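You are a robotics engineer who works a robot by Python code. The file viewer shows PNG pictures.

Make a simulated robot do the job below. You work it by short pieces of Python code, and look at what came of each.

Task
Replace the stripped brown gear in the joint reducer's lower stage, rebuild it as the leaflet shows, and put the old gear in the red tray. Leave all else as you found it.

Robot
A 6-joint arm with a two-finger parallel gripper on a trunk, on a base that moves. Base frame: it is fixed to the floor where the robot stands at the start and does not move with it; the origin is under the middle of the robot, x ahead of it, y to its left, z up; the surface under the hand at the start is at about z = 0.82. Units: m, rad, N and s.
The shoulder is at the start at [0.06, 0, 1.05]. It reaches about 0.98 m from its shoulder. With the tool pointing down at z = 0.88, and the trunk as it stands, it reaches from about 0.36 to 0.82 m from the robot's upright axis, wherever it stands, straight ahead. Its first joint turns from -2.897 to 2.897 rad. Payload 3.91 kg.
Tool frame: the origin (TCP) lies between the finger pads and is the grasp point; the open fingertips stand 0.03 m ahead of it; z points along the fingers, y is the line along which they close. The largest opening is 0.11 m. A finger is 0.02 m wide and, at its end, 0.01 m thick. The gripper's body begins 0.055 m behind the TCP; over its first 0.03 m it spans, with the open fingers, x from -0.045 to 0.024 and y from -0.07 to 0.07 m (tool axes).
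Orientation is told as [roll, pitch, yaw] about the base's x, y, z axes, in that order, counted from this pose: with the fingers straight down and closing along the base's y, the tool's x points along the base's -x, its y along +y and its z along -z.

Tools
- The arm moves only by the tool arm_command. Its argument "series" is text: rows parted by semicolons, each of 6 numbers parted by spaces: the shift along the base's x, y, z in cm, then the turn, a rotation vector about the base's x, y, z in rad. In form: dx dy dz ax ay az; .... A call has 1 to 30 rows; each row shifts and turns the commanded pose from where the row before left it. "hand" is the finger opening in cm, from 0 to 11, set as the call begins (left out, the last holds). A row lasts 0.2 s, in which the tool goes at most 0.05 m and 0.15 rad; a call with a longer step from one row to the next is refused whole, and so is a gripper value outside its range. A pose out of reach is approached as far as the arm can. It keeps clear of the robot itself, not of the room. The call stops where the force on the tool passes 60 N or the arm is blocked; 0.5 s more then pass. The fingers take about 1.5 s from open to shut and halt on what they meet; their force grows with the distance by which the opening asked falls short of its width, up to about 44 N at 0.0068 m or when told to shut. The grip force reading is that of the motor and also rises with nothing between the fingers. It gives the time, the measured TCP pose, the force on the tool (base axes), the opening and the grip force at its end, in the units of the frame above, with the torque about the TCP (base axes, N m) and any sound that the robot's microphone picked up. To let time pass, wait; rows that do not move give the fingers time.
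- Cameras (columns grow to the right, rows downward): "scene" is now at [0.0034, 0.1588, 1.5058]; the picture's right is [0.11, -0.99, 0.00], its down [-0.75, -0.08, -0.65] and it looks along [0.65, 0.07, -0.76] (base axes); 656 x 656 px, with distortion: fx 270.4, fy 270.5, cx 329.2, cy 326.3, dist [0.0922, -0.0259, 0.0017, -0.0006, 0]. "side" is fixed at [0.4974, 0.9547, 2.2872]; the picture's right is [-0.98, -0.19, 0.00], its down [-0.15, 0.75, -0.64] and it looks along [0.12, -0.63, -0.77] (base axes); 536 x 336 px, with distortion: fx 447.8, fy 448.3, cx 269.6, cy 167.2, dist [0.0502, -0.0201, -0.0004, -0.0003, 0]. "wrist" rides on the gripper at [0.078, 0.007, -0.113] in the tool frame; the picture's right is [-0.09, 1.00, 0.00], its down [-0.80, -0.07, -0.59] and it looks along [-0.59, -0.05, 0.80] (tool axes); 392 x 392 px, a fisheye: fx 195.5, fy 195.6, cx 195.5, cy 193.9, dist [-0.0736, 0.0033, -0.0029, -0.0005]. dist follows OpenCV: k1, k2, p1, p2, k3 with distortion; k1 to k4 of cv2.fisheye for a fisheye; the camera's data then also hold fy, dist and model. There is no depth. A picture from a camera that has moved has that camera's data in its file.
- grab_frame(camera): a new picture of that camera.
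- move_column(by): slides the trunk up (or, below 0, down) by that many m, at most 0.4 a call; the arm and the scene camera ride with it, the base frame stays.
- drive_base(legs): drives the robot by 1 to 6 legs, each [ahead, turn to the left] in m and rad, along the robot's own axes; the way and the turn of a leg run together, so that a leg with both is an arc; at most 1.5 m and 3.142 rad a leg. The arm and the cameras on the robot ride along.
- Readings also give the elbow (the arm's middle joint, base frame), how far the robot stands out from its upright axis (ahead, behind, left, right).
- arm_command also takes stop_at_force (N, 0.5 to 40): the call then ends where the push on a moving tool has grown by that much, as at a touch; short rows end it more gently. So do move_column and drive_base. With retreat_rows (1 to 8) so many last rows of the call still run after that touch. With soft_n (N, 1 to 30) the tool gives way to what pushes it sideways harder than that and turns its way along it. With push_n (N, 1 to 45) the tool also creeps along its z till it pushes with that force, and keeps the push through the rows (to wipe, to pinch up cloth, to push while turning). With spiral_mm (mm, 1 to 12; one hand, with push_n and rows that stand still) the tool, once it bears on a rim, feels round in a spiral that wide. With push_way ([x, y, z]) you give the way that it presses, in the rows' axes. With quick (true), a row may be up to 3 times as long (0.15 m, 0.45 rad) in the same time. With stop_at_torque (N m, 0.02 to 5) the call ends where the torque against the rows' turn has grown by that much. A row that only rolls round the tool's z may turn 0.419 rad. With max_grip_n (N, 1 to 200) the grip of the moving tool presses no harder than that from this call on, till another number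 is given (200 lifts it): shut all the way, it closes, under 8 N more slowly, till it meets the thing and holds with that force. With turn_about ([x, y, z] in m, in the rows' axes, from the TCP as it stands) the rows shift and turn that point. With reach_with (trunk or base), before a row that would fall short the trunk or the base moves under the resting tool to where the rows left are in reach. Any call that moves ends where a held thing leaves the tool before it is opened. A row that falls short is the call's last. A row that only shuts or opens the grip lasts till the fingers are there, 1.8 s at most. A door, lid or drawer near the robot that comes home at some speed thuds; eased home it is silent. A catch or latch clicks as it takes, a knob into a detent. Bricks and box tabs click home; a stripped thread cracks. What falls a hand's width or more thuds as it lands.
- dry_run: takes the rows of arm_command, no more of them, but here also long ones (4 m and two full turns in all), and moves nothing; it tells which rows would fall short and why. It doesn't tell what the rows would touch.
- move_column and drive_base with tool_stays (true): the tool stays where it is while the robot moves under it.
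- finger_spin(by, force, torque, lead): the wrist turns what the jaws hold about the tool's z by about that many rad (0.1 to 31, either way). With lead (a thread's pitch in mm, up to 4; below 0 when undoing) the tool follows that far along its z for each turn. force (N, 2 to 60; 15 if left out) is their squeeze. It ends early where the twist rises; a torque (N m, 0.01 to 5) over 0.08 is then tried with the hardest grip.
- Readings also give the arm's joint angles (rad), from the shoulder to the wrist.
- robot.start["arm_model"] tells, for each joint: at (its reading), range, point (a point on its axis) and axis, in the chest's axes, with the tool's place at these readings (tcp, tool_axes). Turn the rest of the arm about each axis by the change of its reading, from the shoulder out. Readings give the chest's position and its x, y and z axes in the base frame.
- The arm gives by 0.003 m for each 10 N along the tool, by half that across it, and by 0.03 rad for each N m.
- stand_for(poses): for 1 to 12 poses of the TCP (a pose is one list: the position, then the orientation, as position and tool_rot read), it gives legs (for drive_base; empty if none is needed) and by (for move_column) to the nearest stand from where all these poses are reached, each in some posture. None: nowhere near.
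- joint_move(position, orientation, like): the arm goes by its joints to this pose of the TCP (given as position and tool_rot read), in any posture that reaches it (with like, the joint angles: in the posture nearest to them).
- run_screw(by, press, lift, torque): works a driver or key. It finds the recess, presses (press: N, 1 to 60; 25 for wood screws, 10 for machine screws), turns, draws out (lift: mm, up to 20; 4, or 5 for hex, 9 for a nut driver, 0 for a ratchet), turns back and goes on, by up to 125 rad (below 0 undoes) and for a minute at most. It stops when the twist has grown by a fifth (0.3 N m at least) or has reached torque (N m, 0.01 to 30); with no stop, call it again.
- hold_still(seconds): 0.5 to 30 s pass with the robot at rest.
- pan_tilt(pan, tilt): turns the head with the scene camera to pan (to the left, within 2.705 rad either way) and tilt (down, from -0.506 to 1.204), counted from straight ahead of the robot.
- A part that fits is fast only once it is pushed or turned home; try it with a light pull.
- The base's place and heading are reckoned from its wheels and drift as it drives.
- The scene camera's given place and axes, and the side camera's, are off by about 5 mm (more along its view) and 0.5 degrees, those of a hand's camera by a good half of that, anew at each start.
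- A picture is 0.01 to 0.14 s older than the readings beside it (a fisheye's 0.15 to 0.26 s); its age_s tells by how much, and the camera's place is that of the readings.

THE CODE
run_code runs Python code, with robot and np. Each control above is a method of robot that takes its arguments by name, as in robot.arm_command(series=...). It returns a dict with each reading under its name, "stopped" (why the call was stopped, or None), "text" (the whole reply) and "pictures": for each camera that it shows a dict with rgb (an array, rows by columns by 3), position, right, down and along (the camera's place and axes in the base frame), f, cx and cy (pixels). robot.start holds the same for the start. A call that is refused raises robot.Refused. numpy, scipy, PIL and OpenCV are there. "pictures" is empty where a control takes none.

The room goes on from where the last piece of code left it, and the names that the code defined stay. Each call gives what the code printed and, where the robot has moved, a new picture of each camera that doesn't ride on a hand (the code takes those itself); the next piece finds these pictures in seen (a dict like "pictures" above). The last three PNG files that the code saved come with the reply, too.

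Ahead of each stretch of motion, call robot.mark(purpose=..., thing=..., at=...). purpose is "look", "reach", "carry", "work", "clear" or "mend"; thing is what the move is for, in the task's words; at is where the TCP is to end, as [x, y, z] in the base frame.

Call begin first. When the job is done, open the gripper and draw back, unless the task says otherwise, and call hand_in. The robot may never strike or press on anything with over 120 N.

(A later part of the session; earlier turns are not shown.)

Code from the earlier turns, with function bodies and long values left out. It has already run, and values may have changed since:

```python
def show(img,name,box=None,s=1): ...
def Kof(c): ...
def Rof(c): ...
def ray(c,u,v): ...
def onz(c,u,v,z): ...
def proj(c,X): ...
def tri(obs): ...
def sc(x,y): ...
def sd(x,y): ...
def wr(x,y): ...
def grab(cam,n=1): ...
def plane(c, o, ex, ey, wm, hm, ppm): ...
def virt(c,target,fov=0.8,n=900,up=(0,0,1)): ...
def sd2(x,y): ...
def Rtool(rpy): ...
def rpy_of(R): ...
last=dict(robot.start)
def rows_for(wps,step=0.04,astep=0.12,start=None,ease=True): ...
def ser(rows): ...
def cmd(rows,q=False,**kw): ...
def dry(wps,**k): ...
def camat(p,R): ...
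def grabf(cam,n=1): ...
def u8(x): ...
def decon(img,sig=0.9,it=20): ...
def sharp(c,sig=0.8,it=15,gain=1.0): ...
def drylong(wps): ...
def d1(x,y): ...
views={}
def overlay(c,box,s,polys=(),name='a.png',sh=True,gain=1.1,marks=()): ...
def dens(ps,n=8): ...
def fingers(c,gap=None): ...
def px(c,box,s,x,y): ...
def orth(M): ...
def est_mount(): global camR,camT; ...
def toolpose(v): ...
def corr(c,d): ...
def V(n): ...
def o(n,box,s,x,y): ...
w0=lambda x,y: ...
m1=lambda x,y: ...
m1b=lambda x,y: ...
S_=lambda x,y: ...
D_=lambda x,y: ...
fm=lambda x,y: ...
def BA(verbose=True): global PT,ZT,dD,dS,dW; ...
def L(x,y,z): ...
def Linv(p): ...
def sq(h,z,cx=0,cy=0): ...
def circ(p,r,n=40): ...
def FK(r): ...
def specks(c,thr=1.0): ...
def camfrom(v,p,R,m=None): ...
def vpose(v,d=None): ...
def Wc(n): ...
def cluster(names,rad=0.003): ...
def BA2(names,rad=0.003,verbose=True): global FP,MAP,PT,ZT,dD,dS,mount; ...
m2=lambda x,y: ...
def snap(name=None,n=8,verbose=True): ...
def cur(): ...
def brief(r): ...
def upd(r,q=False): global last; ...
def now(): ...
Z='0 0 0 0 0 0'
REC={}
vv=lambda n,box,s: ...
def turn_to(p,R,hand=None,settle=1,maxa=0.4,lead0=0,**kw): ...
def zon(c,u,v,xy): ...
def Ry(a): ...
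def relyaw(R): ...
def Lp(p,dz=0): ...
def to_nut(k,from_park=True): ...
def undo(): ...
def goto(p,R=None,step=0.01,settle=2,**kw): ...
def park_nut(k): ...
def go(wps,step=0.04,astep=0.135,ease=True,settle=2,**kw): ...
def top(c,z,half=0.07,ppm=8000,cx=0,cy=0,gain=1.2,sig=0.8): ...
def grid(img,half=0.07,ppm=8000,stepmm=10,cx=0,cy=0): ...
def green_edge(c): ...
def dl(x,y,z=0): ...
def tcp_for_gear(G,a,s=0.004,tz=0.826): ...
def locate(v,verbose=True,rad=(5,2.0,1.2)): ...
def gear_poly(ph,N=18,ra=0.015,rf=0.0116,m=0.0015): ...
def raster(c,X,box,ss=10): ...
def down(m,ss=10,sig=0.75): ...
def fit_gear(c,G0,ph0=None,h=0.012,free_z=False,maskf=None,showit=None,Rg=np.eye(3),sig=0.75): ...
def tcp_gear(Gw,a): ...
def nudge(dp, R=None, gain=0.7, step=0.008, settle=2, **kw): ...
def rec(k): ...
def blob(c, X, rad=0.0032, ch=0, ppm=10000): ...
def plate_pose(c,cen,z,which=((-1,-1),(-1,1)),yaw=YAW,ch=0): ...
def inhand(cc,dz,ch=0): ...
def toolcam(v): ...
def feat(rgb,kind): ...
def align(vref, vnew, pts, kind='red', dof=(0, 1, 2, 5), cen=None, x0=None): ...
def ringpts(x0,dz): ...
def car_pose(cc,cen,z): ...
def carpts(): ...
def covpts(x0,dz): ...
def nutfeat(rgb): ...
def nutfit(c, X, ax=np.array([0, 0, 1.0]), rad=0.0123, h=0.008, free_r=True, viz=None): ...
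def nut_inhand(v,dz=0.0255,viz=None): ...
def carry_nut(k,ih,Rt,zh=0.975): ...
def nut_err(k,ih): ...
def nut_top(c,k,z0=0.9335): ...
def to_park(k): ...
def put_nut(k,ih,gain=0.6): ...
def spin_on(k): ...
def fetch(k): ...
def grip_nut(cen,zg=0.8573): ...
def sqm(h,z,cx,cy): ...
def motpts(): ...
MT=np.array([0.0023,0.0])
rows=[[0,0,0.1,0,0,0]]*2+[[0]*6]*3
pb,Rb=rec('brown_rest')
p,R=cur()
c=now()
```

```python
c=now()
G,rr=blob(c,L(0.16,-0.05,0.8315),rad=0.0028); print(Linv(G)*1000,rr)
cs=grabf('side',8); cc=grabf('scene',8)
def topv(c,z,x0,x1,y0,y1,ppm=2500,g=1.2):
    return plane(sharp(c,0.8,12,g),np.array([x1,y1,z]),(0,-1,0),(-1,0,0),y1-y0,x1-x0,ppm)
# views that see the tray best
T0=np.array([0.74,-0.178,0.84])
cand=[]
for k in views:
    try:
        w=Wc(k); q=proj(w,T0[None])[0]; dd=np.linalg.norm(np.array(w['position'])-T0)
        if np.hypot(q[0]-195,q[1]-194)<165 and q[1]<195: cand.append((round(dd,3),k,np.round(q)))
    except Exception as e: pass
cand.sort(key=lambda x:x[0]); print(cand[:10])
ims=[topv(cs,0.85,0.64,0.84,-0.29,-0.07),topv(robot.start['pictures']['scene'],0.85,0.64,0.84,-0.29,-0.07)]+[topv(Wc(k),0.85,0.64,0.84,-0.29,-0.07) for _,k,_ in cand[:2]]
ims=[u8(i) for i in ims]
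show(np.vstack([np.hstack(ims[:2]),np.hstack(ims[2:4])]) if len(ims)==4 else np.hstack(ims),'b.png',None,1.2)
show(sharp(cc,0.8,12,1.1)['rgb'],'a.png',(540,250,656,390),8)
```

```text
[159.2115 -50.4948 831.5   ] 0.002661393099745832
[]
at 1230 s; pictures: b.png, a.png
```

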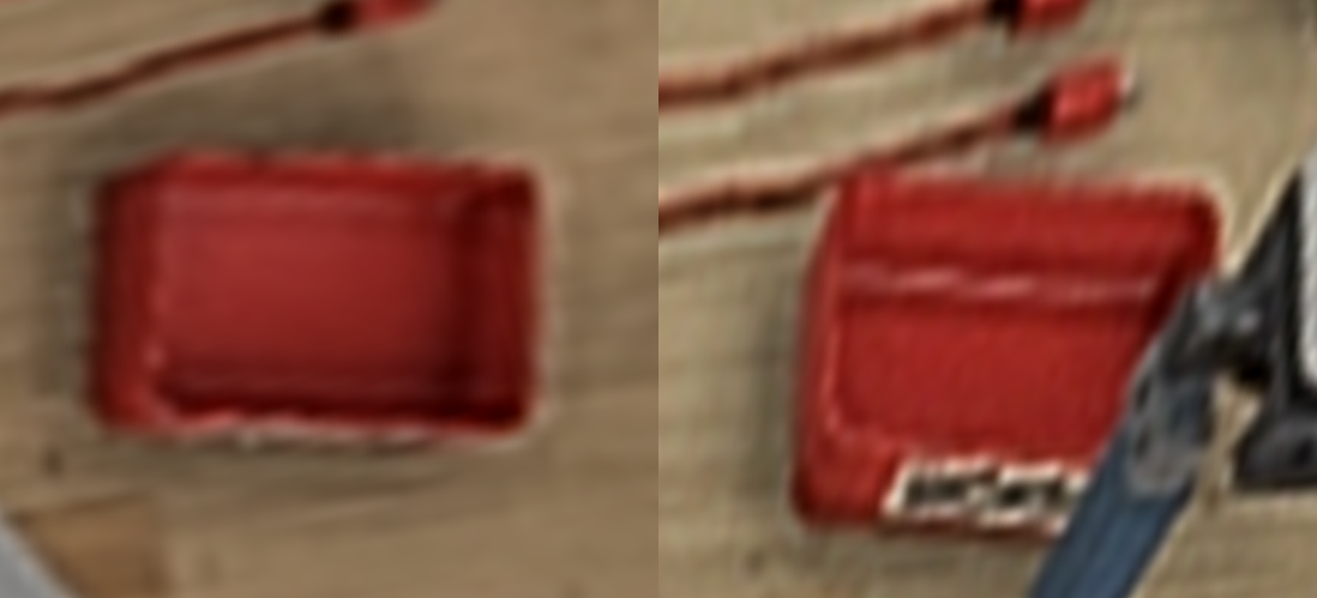

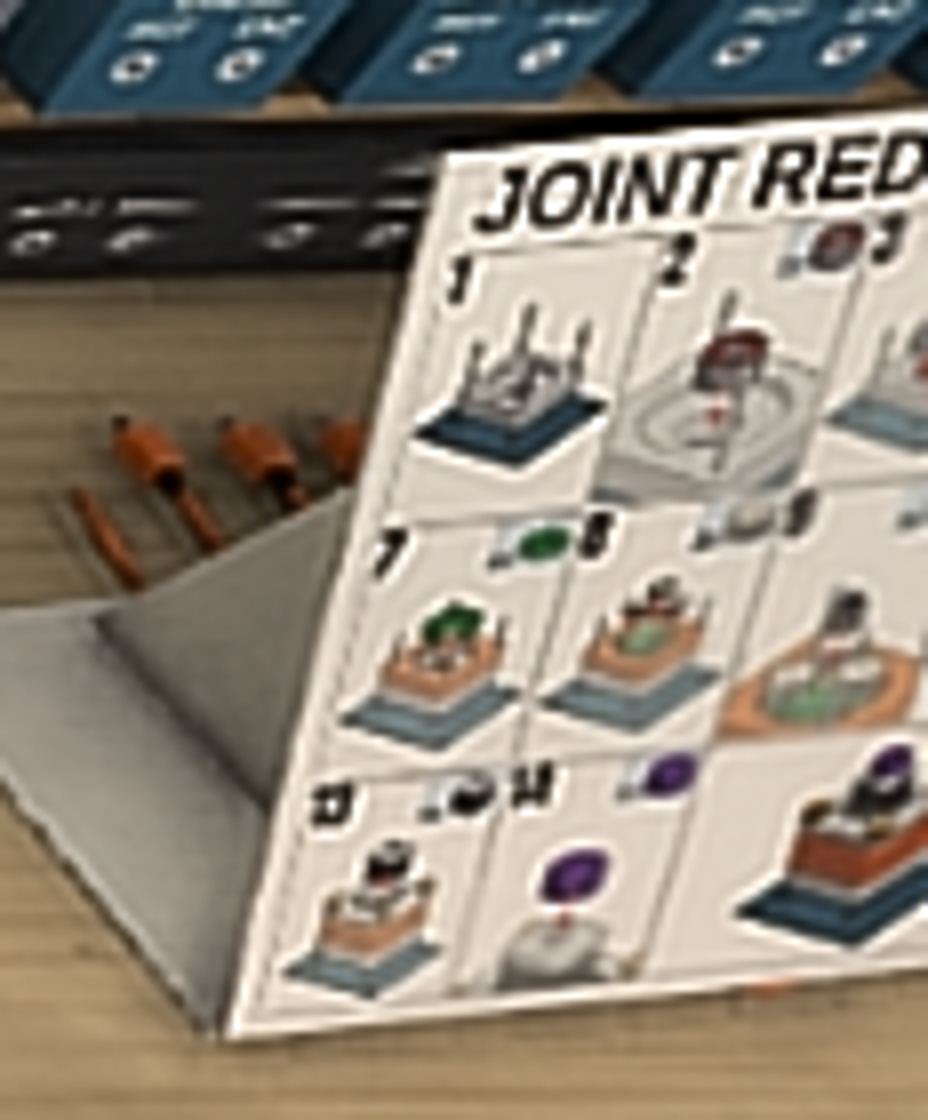

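```python
p,R=cur()
r=nudge(np.r_[G[:2],0.8545]-p,Ry(0),gain=0.85,step=0.012,hand=4.2)
p,R=cur(); G2,rr=blob(now(),G,rad=0.0028); o=R.T@(G2-p); print(np.round(o*1000,2))
assert abs(o[0])<0.003 and abs(o[1])<0.003 and 0.851<p[2]<0.857
r=cmd(Z+';'+Z+';'+Z,hand=0,max_grip_n=20)
show(sharp(now(),0.8,12,1.2)['rgb'],'b.png',(130,90,260,220),6)
```

```text
t=1230.6 pos [0.6935, 0.1954, 0.8548] rot [0.002, 0.001, 0.133] F [-0.2, 0.2, -0.1] T [-0.04, -0.04, 0.02] gap 0.0417 gf 0.1 
    mean force: [0.13, -0.11, -0.43]
    vis n=8 rms=1.31 d [-0.1 -0.1  0.3 -1.3 -1.2  1.9] pos [0.6934 0.1953 0.8551] rpy [0.0006 0.     0.1349] local [159.56 -50.56 855.08]
[ 0.36  0.38 23.58]
t=1232.4 pos [0.6937, 0.1954, 0.855] rot [0.0, 0.002, 0.133] F [0.2, 0.7, 0.1] T [-0.04, 0.01, 0.02] gap 0.025 gf 17.5 
    mean force: [-0.01, 0.02, 0.37]
    vis n=8 rms=0.87 d [ 0.  -0.3  0.5 -0.8 -0.7  3.8] pos [0.6937 0.1951 0.8555] rpy [-0.0009  0.0014  0.1368] local [159.82 -50.81 855.54]
at 1232 s; pictures: scene, side, b.png
```

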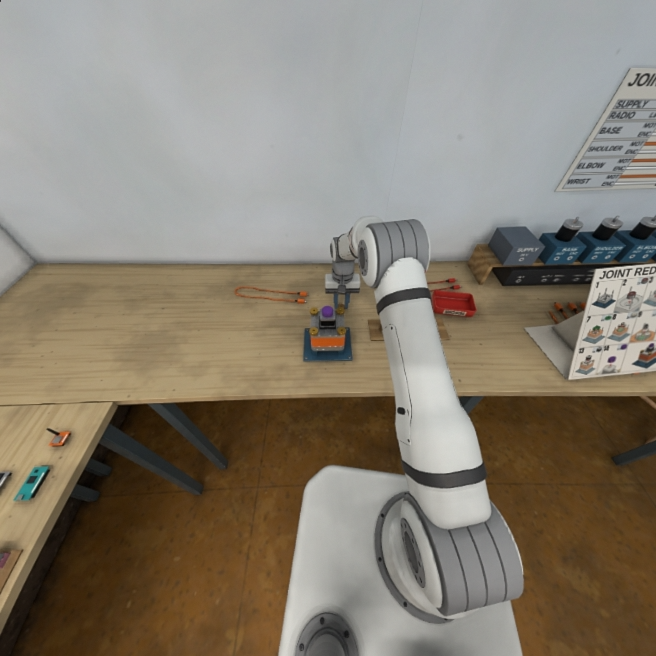

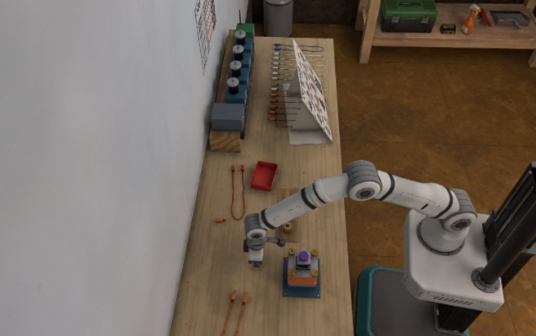

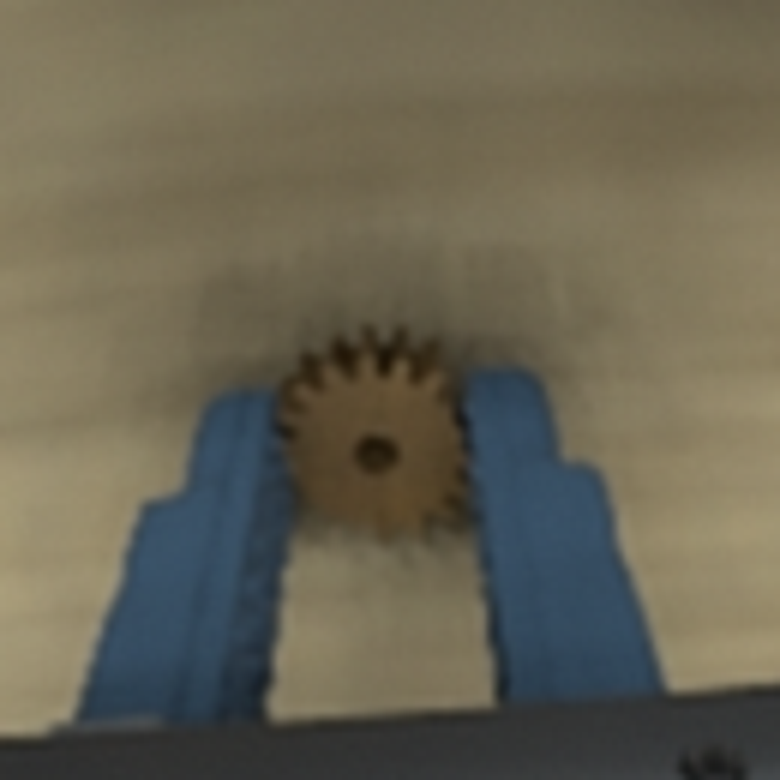

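```python
p,R=cur()
TR=np.array([0.738,-0.187])
robot.mark(purpose='carry',thing='old brown gear into the red tray',at=[TR[0],TR[1],0.859])
Rt=Rtool([0,0,0.0])
wps=[(p+[0,0,0.035],R),(np.array([0.70,0.13,0.935]),Rtool([0,0,0.11])),(np.array([0.728,-0.11,0.94]),Rtool([0,0,0.02])),(np.array([TR[0],TR[1]+0.004,0.925]),Rt),(np.array([TR[0],TR[1],0.90]),Rt)]
print(dry(wps))
r=go(wps,step=0.04)
c=now()
rect=lambda z,hx,hy: dens([np.r_[TR+[a*hx,b*hy],z] for a,b in [(1,1),(1,-1),(-1,-1),(-1,1),(1,1)]])
overlay(c,(60,30,330,240),4,[(rect(0.85,0.045,0.065),'cyan'),(circ(np.r_[TR,0.823],0.014),'yellow')],'b.png')
```

```text
every row is in reach
None
t=1235.7 pos [0.7384, -0.1853, 0.8991] rot [0.002, 0.002, 0.003] F [0.1, 0.4, 0.1] T [0.02, 0.0, 0.0] gap 0.025 gf 17.3 
    mean force: [-0.07, 0.53, -0.15]
    vis n=5 rms=1.68 d [ 0.4 -0.7 -0.4 -0.4  0.   2.5] pos [ 0.7388 -0.186   0.8987] rpy [0.0016 0.002  0.0055] local [ 152.38 -434.46  898.75]
at 1236 s; pictures: scene, side, b.png
```

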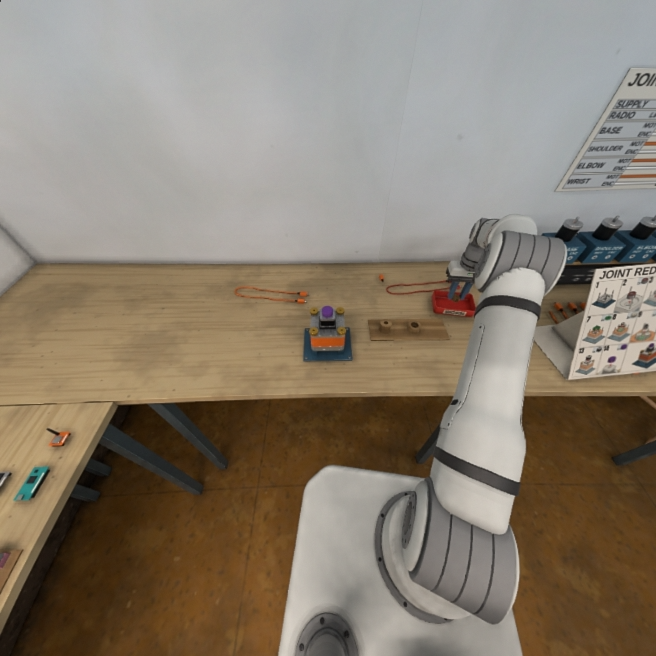

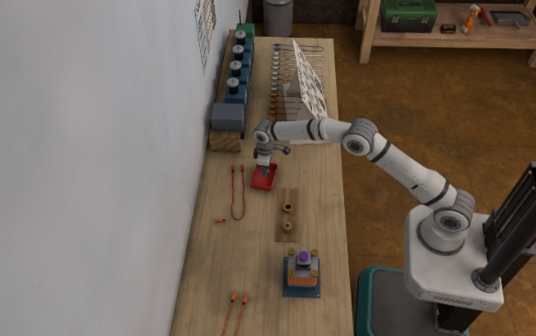

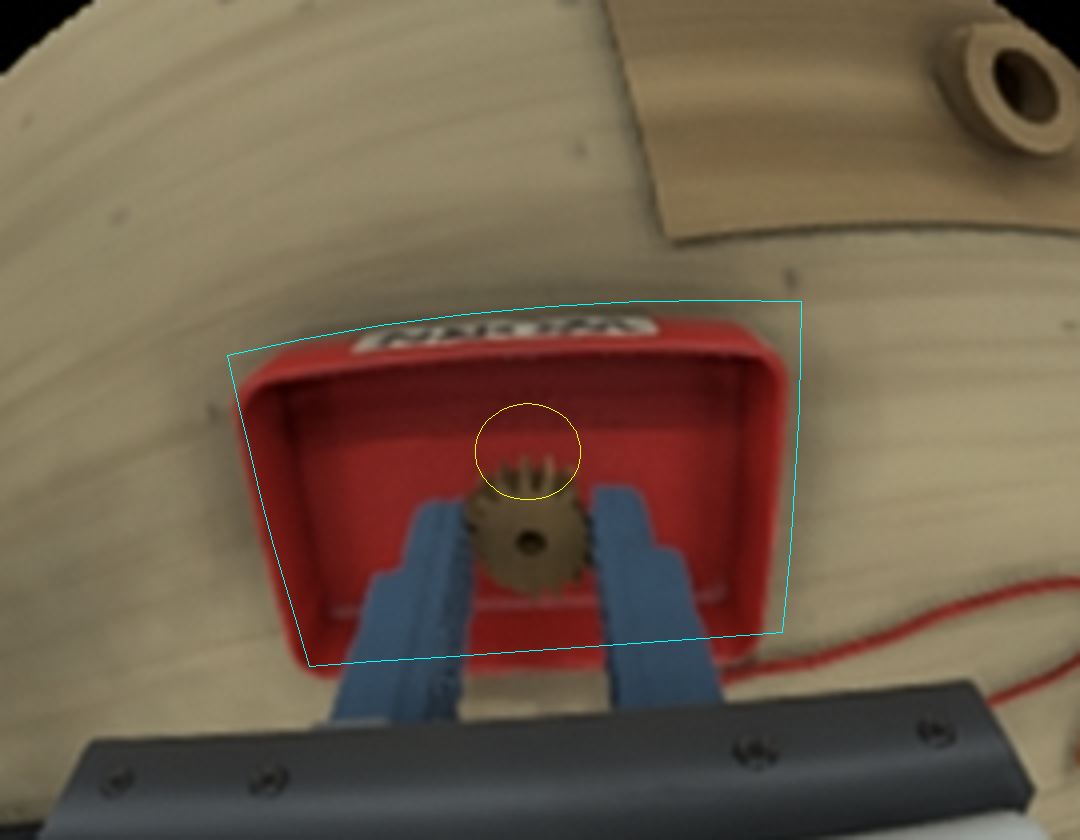

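```python
robot.mark(purpose='carry',thing='old brown gear into the red tray',at=[0.747,-0.187,0.859])
rows=[[0.35,-0.05,-0.5,0,0,0],[0.3,-0.05,-0.5,0,0,0],[0.15,0,-0.5,0,0,0]]+[[0,0,-0.5,0,0,0]]*3+[[0,0,-0.25,0,0,0]]*7+[[0]*6]*2
r=cmd(np.array(rows),stop_at_force=2)
show(sharp(now(),0.8,12,1.2)['rgb'],'b.png',(90,60,300,230),5)
```

```text
t=1238.6 pos [0.7468, -0.1881, 0.8607] rot [0.002, 0.002, 0.003] F [-0.3, 0.0, 1.2] T [0.0, -0.01, -0.02] gap 0.025 gf 16.8 STOP:stopped in row 12: the force on the tool changed by as much as was asked; the commanded pose now lies on the row's line, as far along as the tool got
    stopped in row 12: the force on the tool changed by as much as was asked; the commanded pose now lies on the row's line, as far along as the tool got
    vis n=2 rms=2.16 d [0. 0. 0. 0. 0. 0.] pos [ 0.7468 -0.1881  0.8607] rpy [0.002 0.002 0.003] local [ 160.05 -437.65  860.7 ]
at 1239 s; pictures: scene, side, b.png
```

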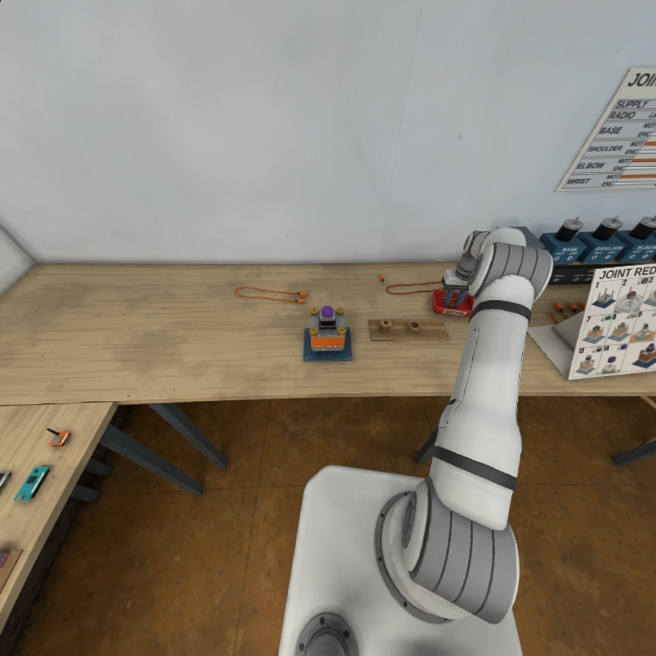

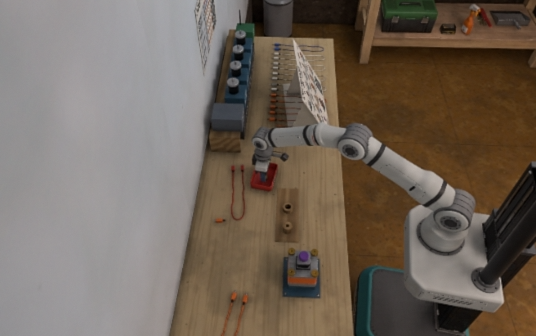

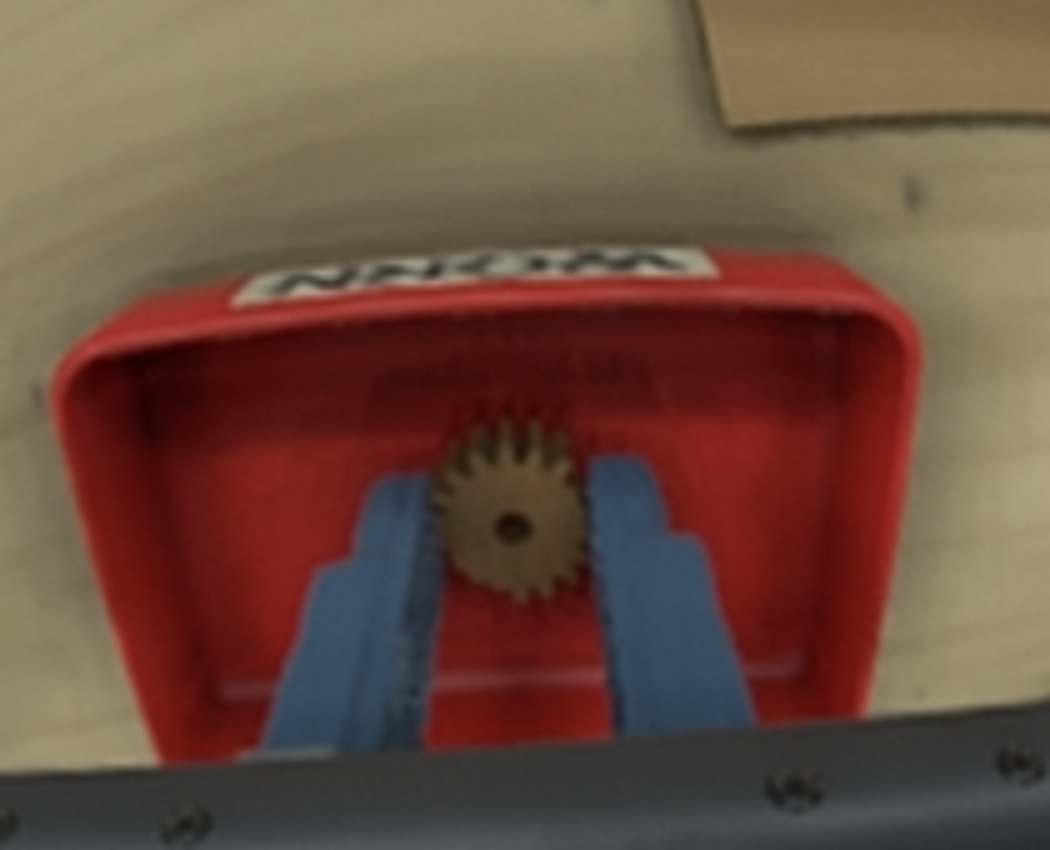

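```python
robot.mark(purpose='clear',thing='old brown gear in the red tray',at=[0.66,-0.17,1.03])
r=cmd(Z+';'+Z,hand=4.6,max_grip_n=200)
assert last['finger_gap']>0.04
p,R=cur()
r=go([(p+[0,0,0.06],R),(np.array([0.725,-0.183,0.985]),R),(np.array([0.66,-0.17,1.03]),R)],step=0.04)
show(sharp(now(),0.8,12,1.1)['rgb'],'b.png',None,2.6)
cc=grabf('scene',8); show(sharp(cc,0.8,12,1.1)['rgb'],'a.png',(220,255,500,385),5)
cs=grabf('side',8); s0=robot.start['pictures']['side']
show(np.hstack([u8(s0['rgb'][10:330,190:360]*1.3),u8(cs['rgb'][10:330,190:360]*1.3)]),'c.png',None,3.5)
```

```text
t=1239.5 pos [0.747, -0.188, 0.8603] rot [0.002, 0.002, 0.003] F [-0.1, -0.4, 1.2] T [-0.01, -0.02, -0.04] gap 0.046 gf 0.1 
    mean force: [0.13, 0.15, 0.38]
    vis n=3 rms=1.90 d [0. 0. 0. 0. 0. 0.] pos [ 0.747  -0.188   0.8603] rpy [0.002 0.002 0.003] local [ 160.26 -437.58  860.3 ]
t=1241.5 pos [0.6608, -0.1696, 1.0285] rot [0.002, 0.0, 0.002] F [-0.2, -0.6, 1.0] T [0.0, 0.0, -0.01] gap 0.046 gf 0.1 
    mean force: [-0.06, 0.04, -0.06]
    vis n=22 rms=1.00 d [-0.4  0.4  0.4  1.4  0.2  1.6] pos [ 0.6604 -0.1692  1.0289] rpy [0.0034 0.0002 0.0036] local [  76.99 -407.15 1028.89]
at 1241 s; pictures: scene, side, b.png, a.png, c.png
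```

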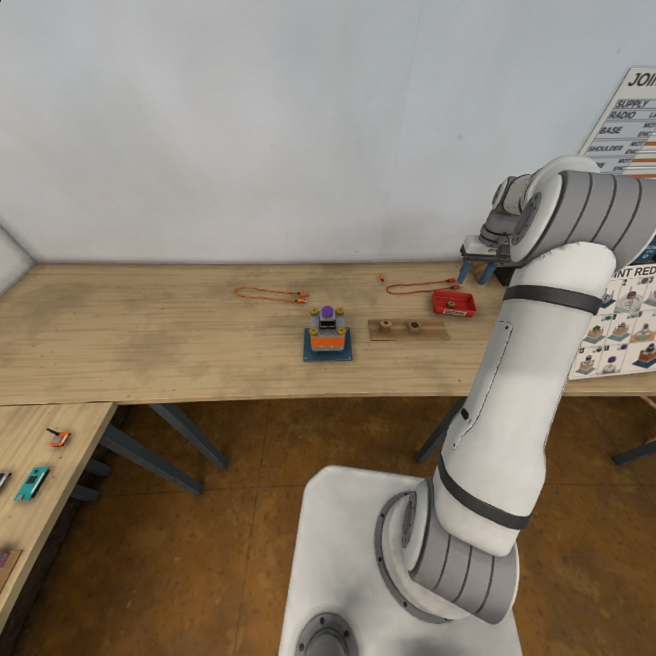

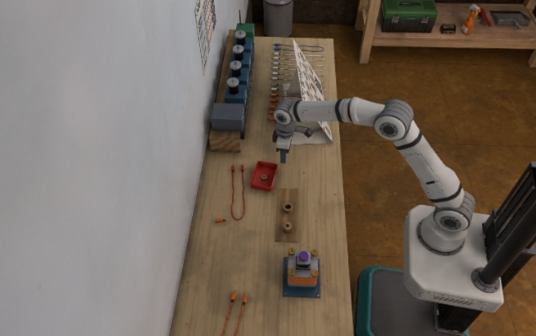

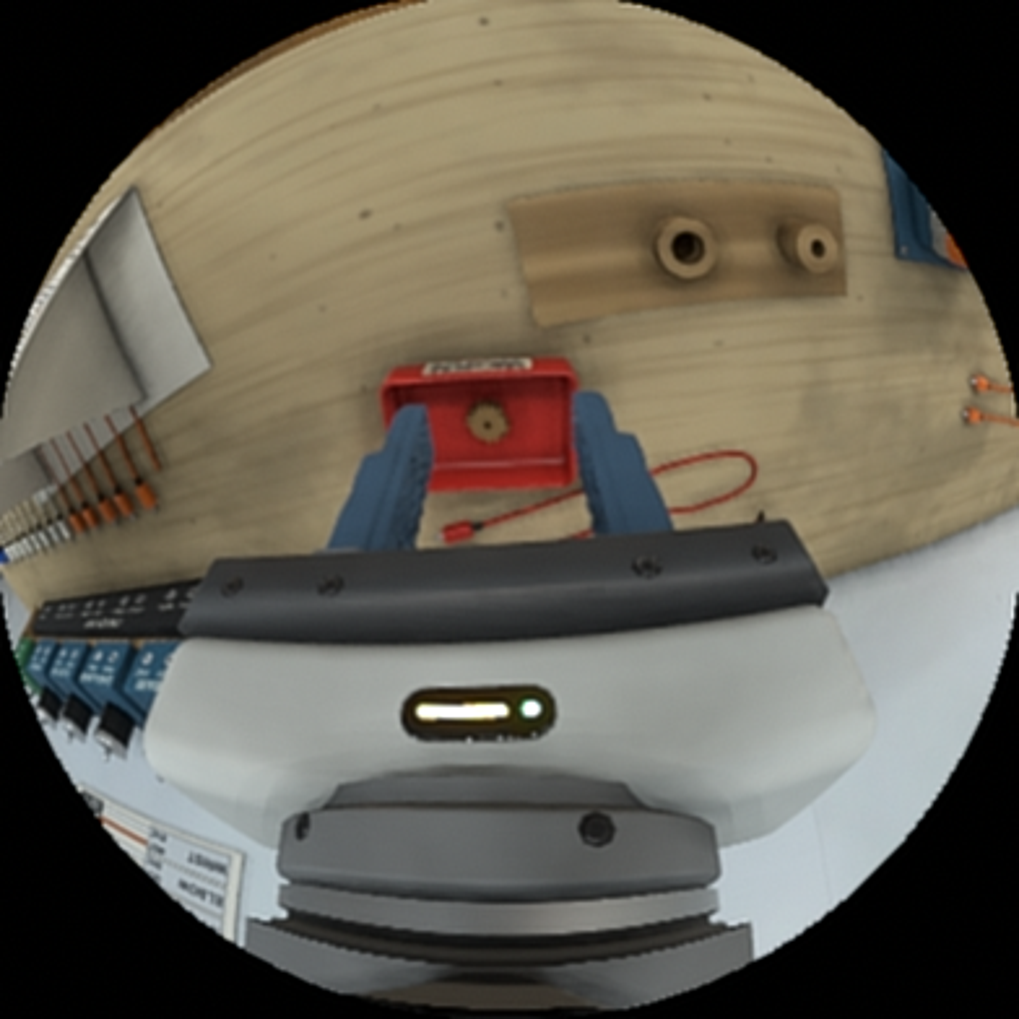

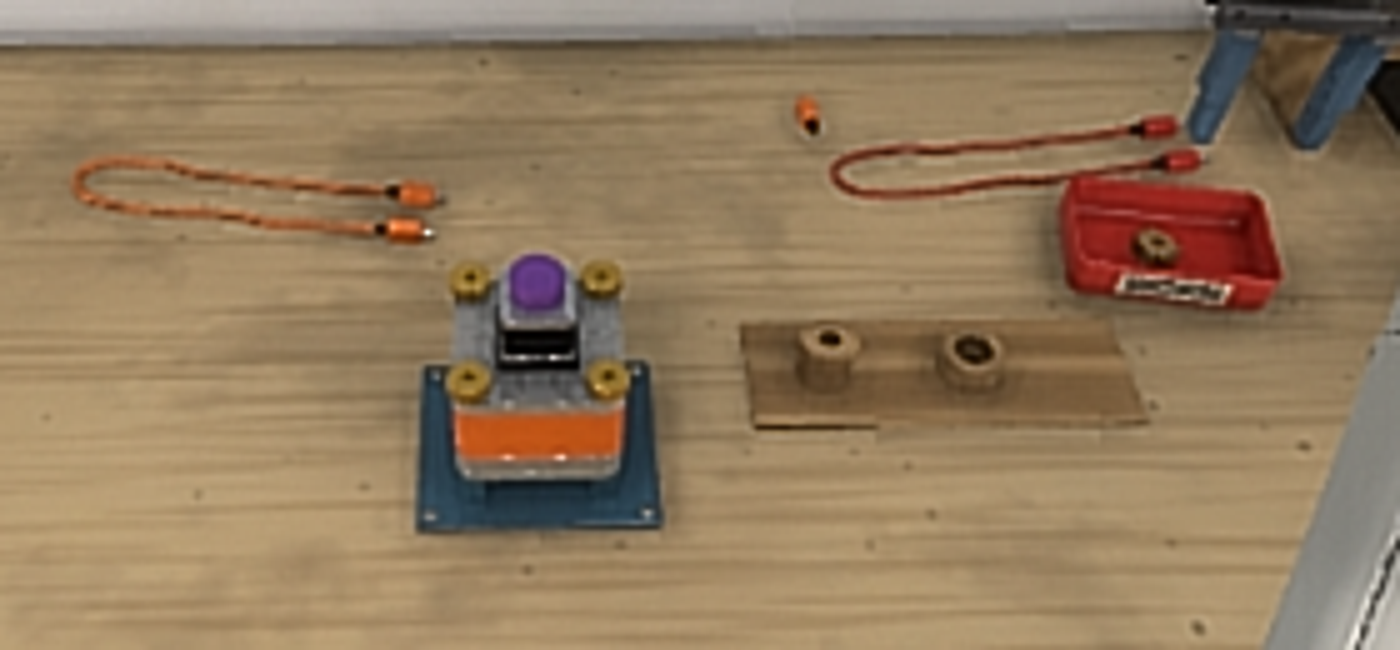

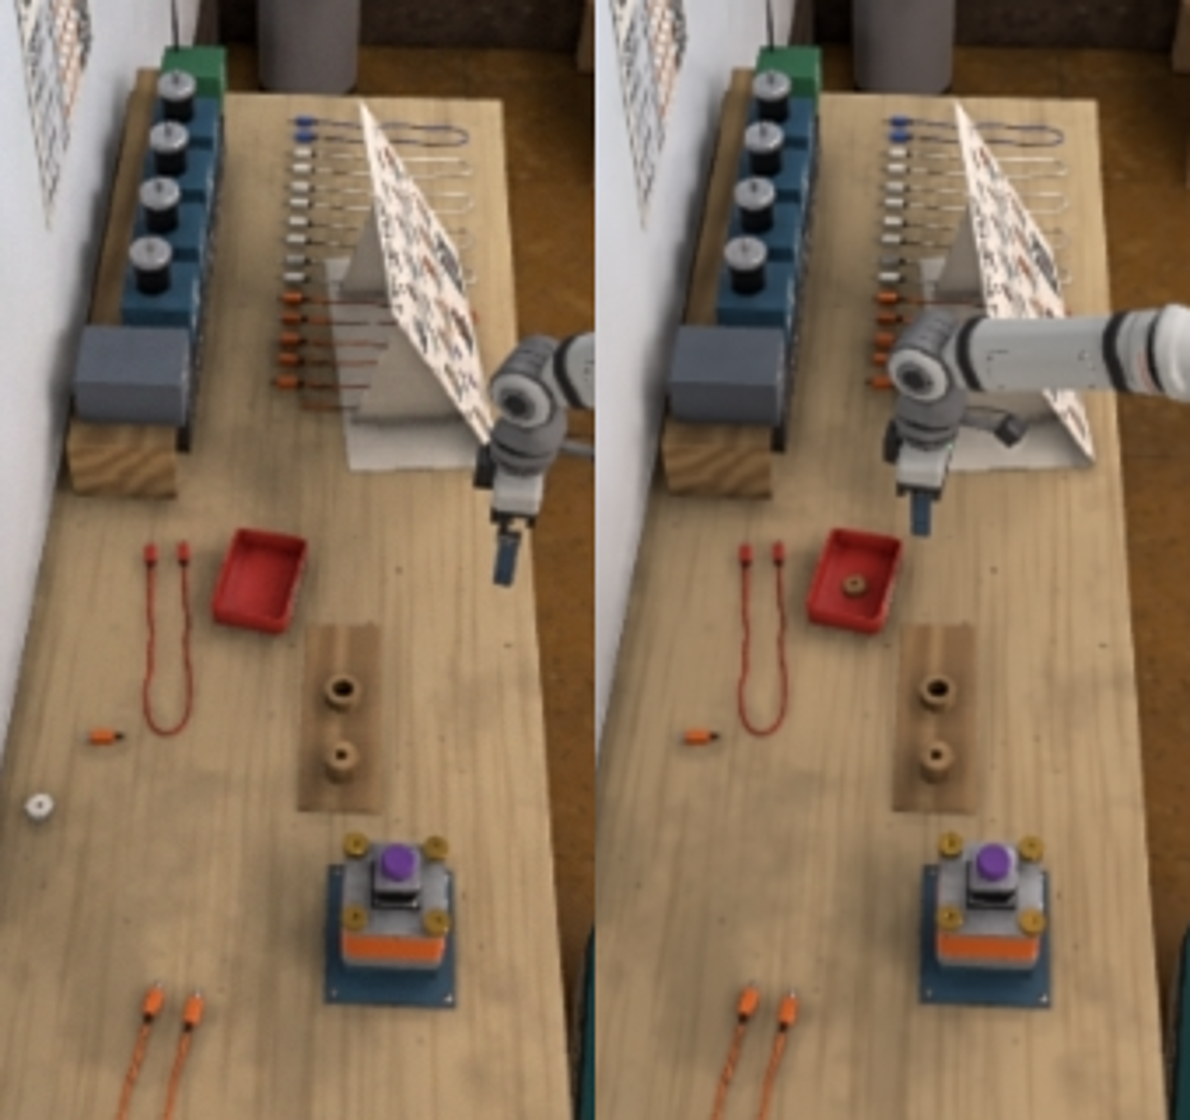

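```python
s0=dict(robot.start['pictures']['scene']); s0['rgb']=s0['rgb'].astype(np.float32)
a=sharp(s0,0.8,12,1.1)['rgb'][295:370,295:362]; b=sharp(cc,0.8,12,1.1)['rgb'][295:370,295:362]
show(np.hstack([a,b]),'a.png',None,11)
print(last['text'])
```

```text
time_s: 1241.5
position: [0.6608, -0.1696, 1.0285]
tool_rot: [0.002, 0.0, 0.002]
ft_force: [-0.2, -0.6, 1.0]
mean force: [-0.06, 0.04, -0.06]
wrist_torque: [0.0, 0.0, -0.01]
finger_gap: 0.046
finger_force: 0.1
joint angles: [0.274, 0.642, 0.0, 1.342, 0.002, 1.159, -0.278]
elbow: [0.3182, -0.0725, 1.3464]
joints allow a turn about the tool's z of: [3.142, -2.618]
trunk travel left (down, up): [-0.475, 0.135]
robot x, y, heading: [-0.0035, 0.0018, 0.002]
stands out: [0.71, 0.26, 0.263, 0.263]
chest position: [-0.0, 0.0003, 1.0489]
chest axes: [[1.0, 0.0, -0.0005], [0.0, 1.0, 0.0], [0.0005, 0.0, 1.0]]
head pan, tilt: [0.11, 0.857]
at 1241 s; pictures: a.png
```

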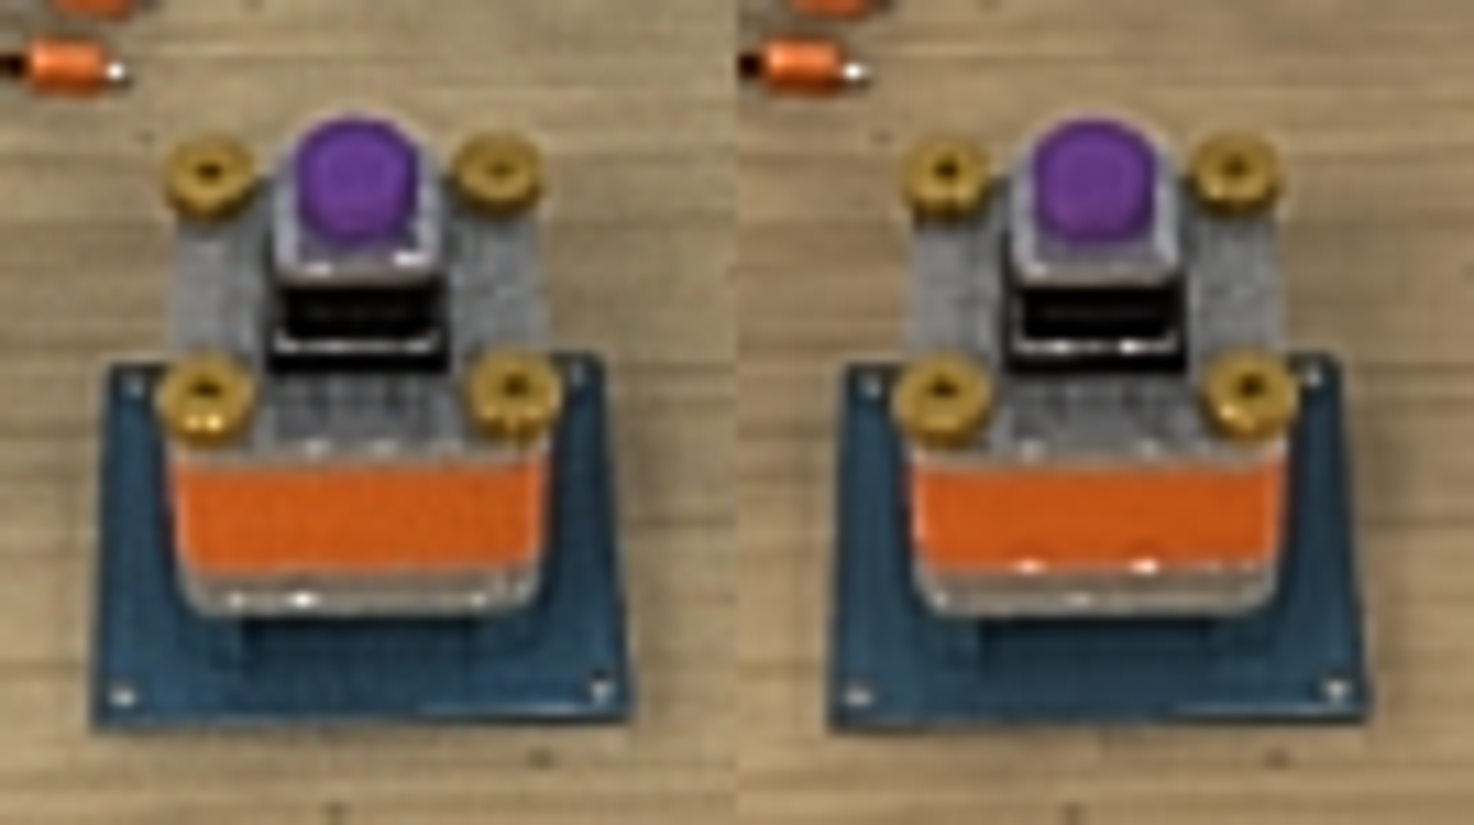

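Request:
hand_in()

```text
Handed in.
```

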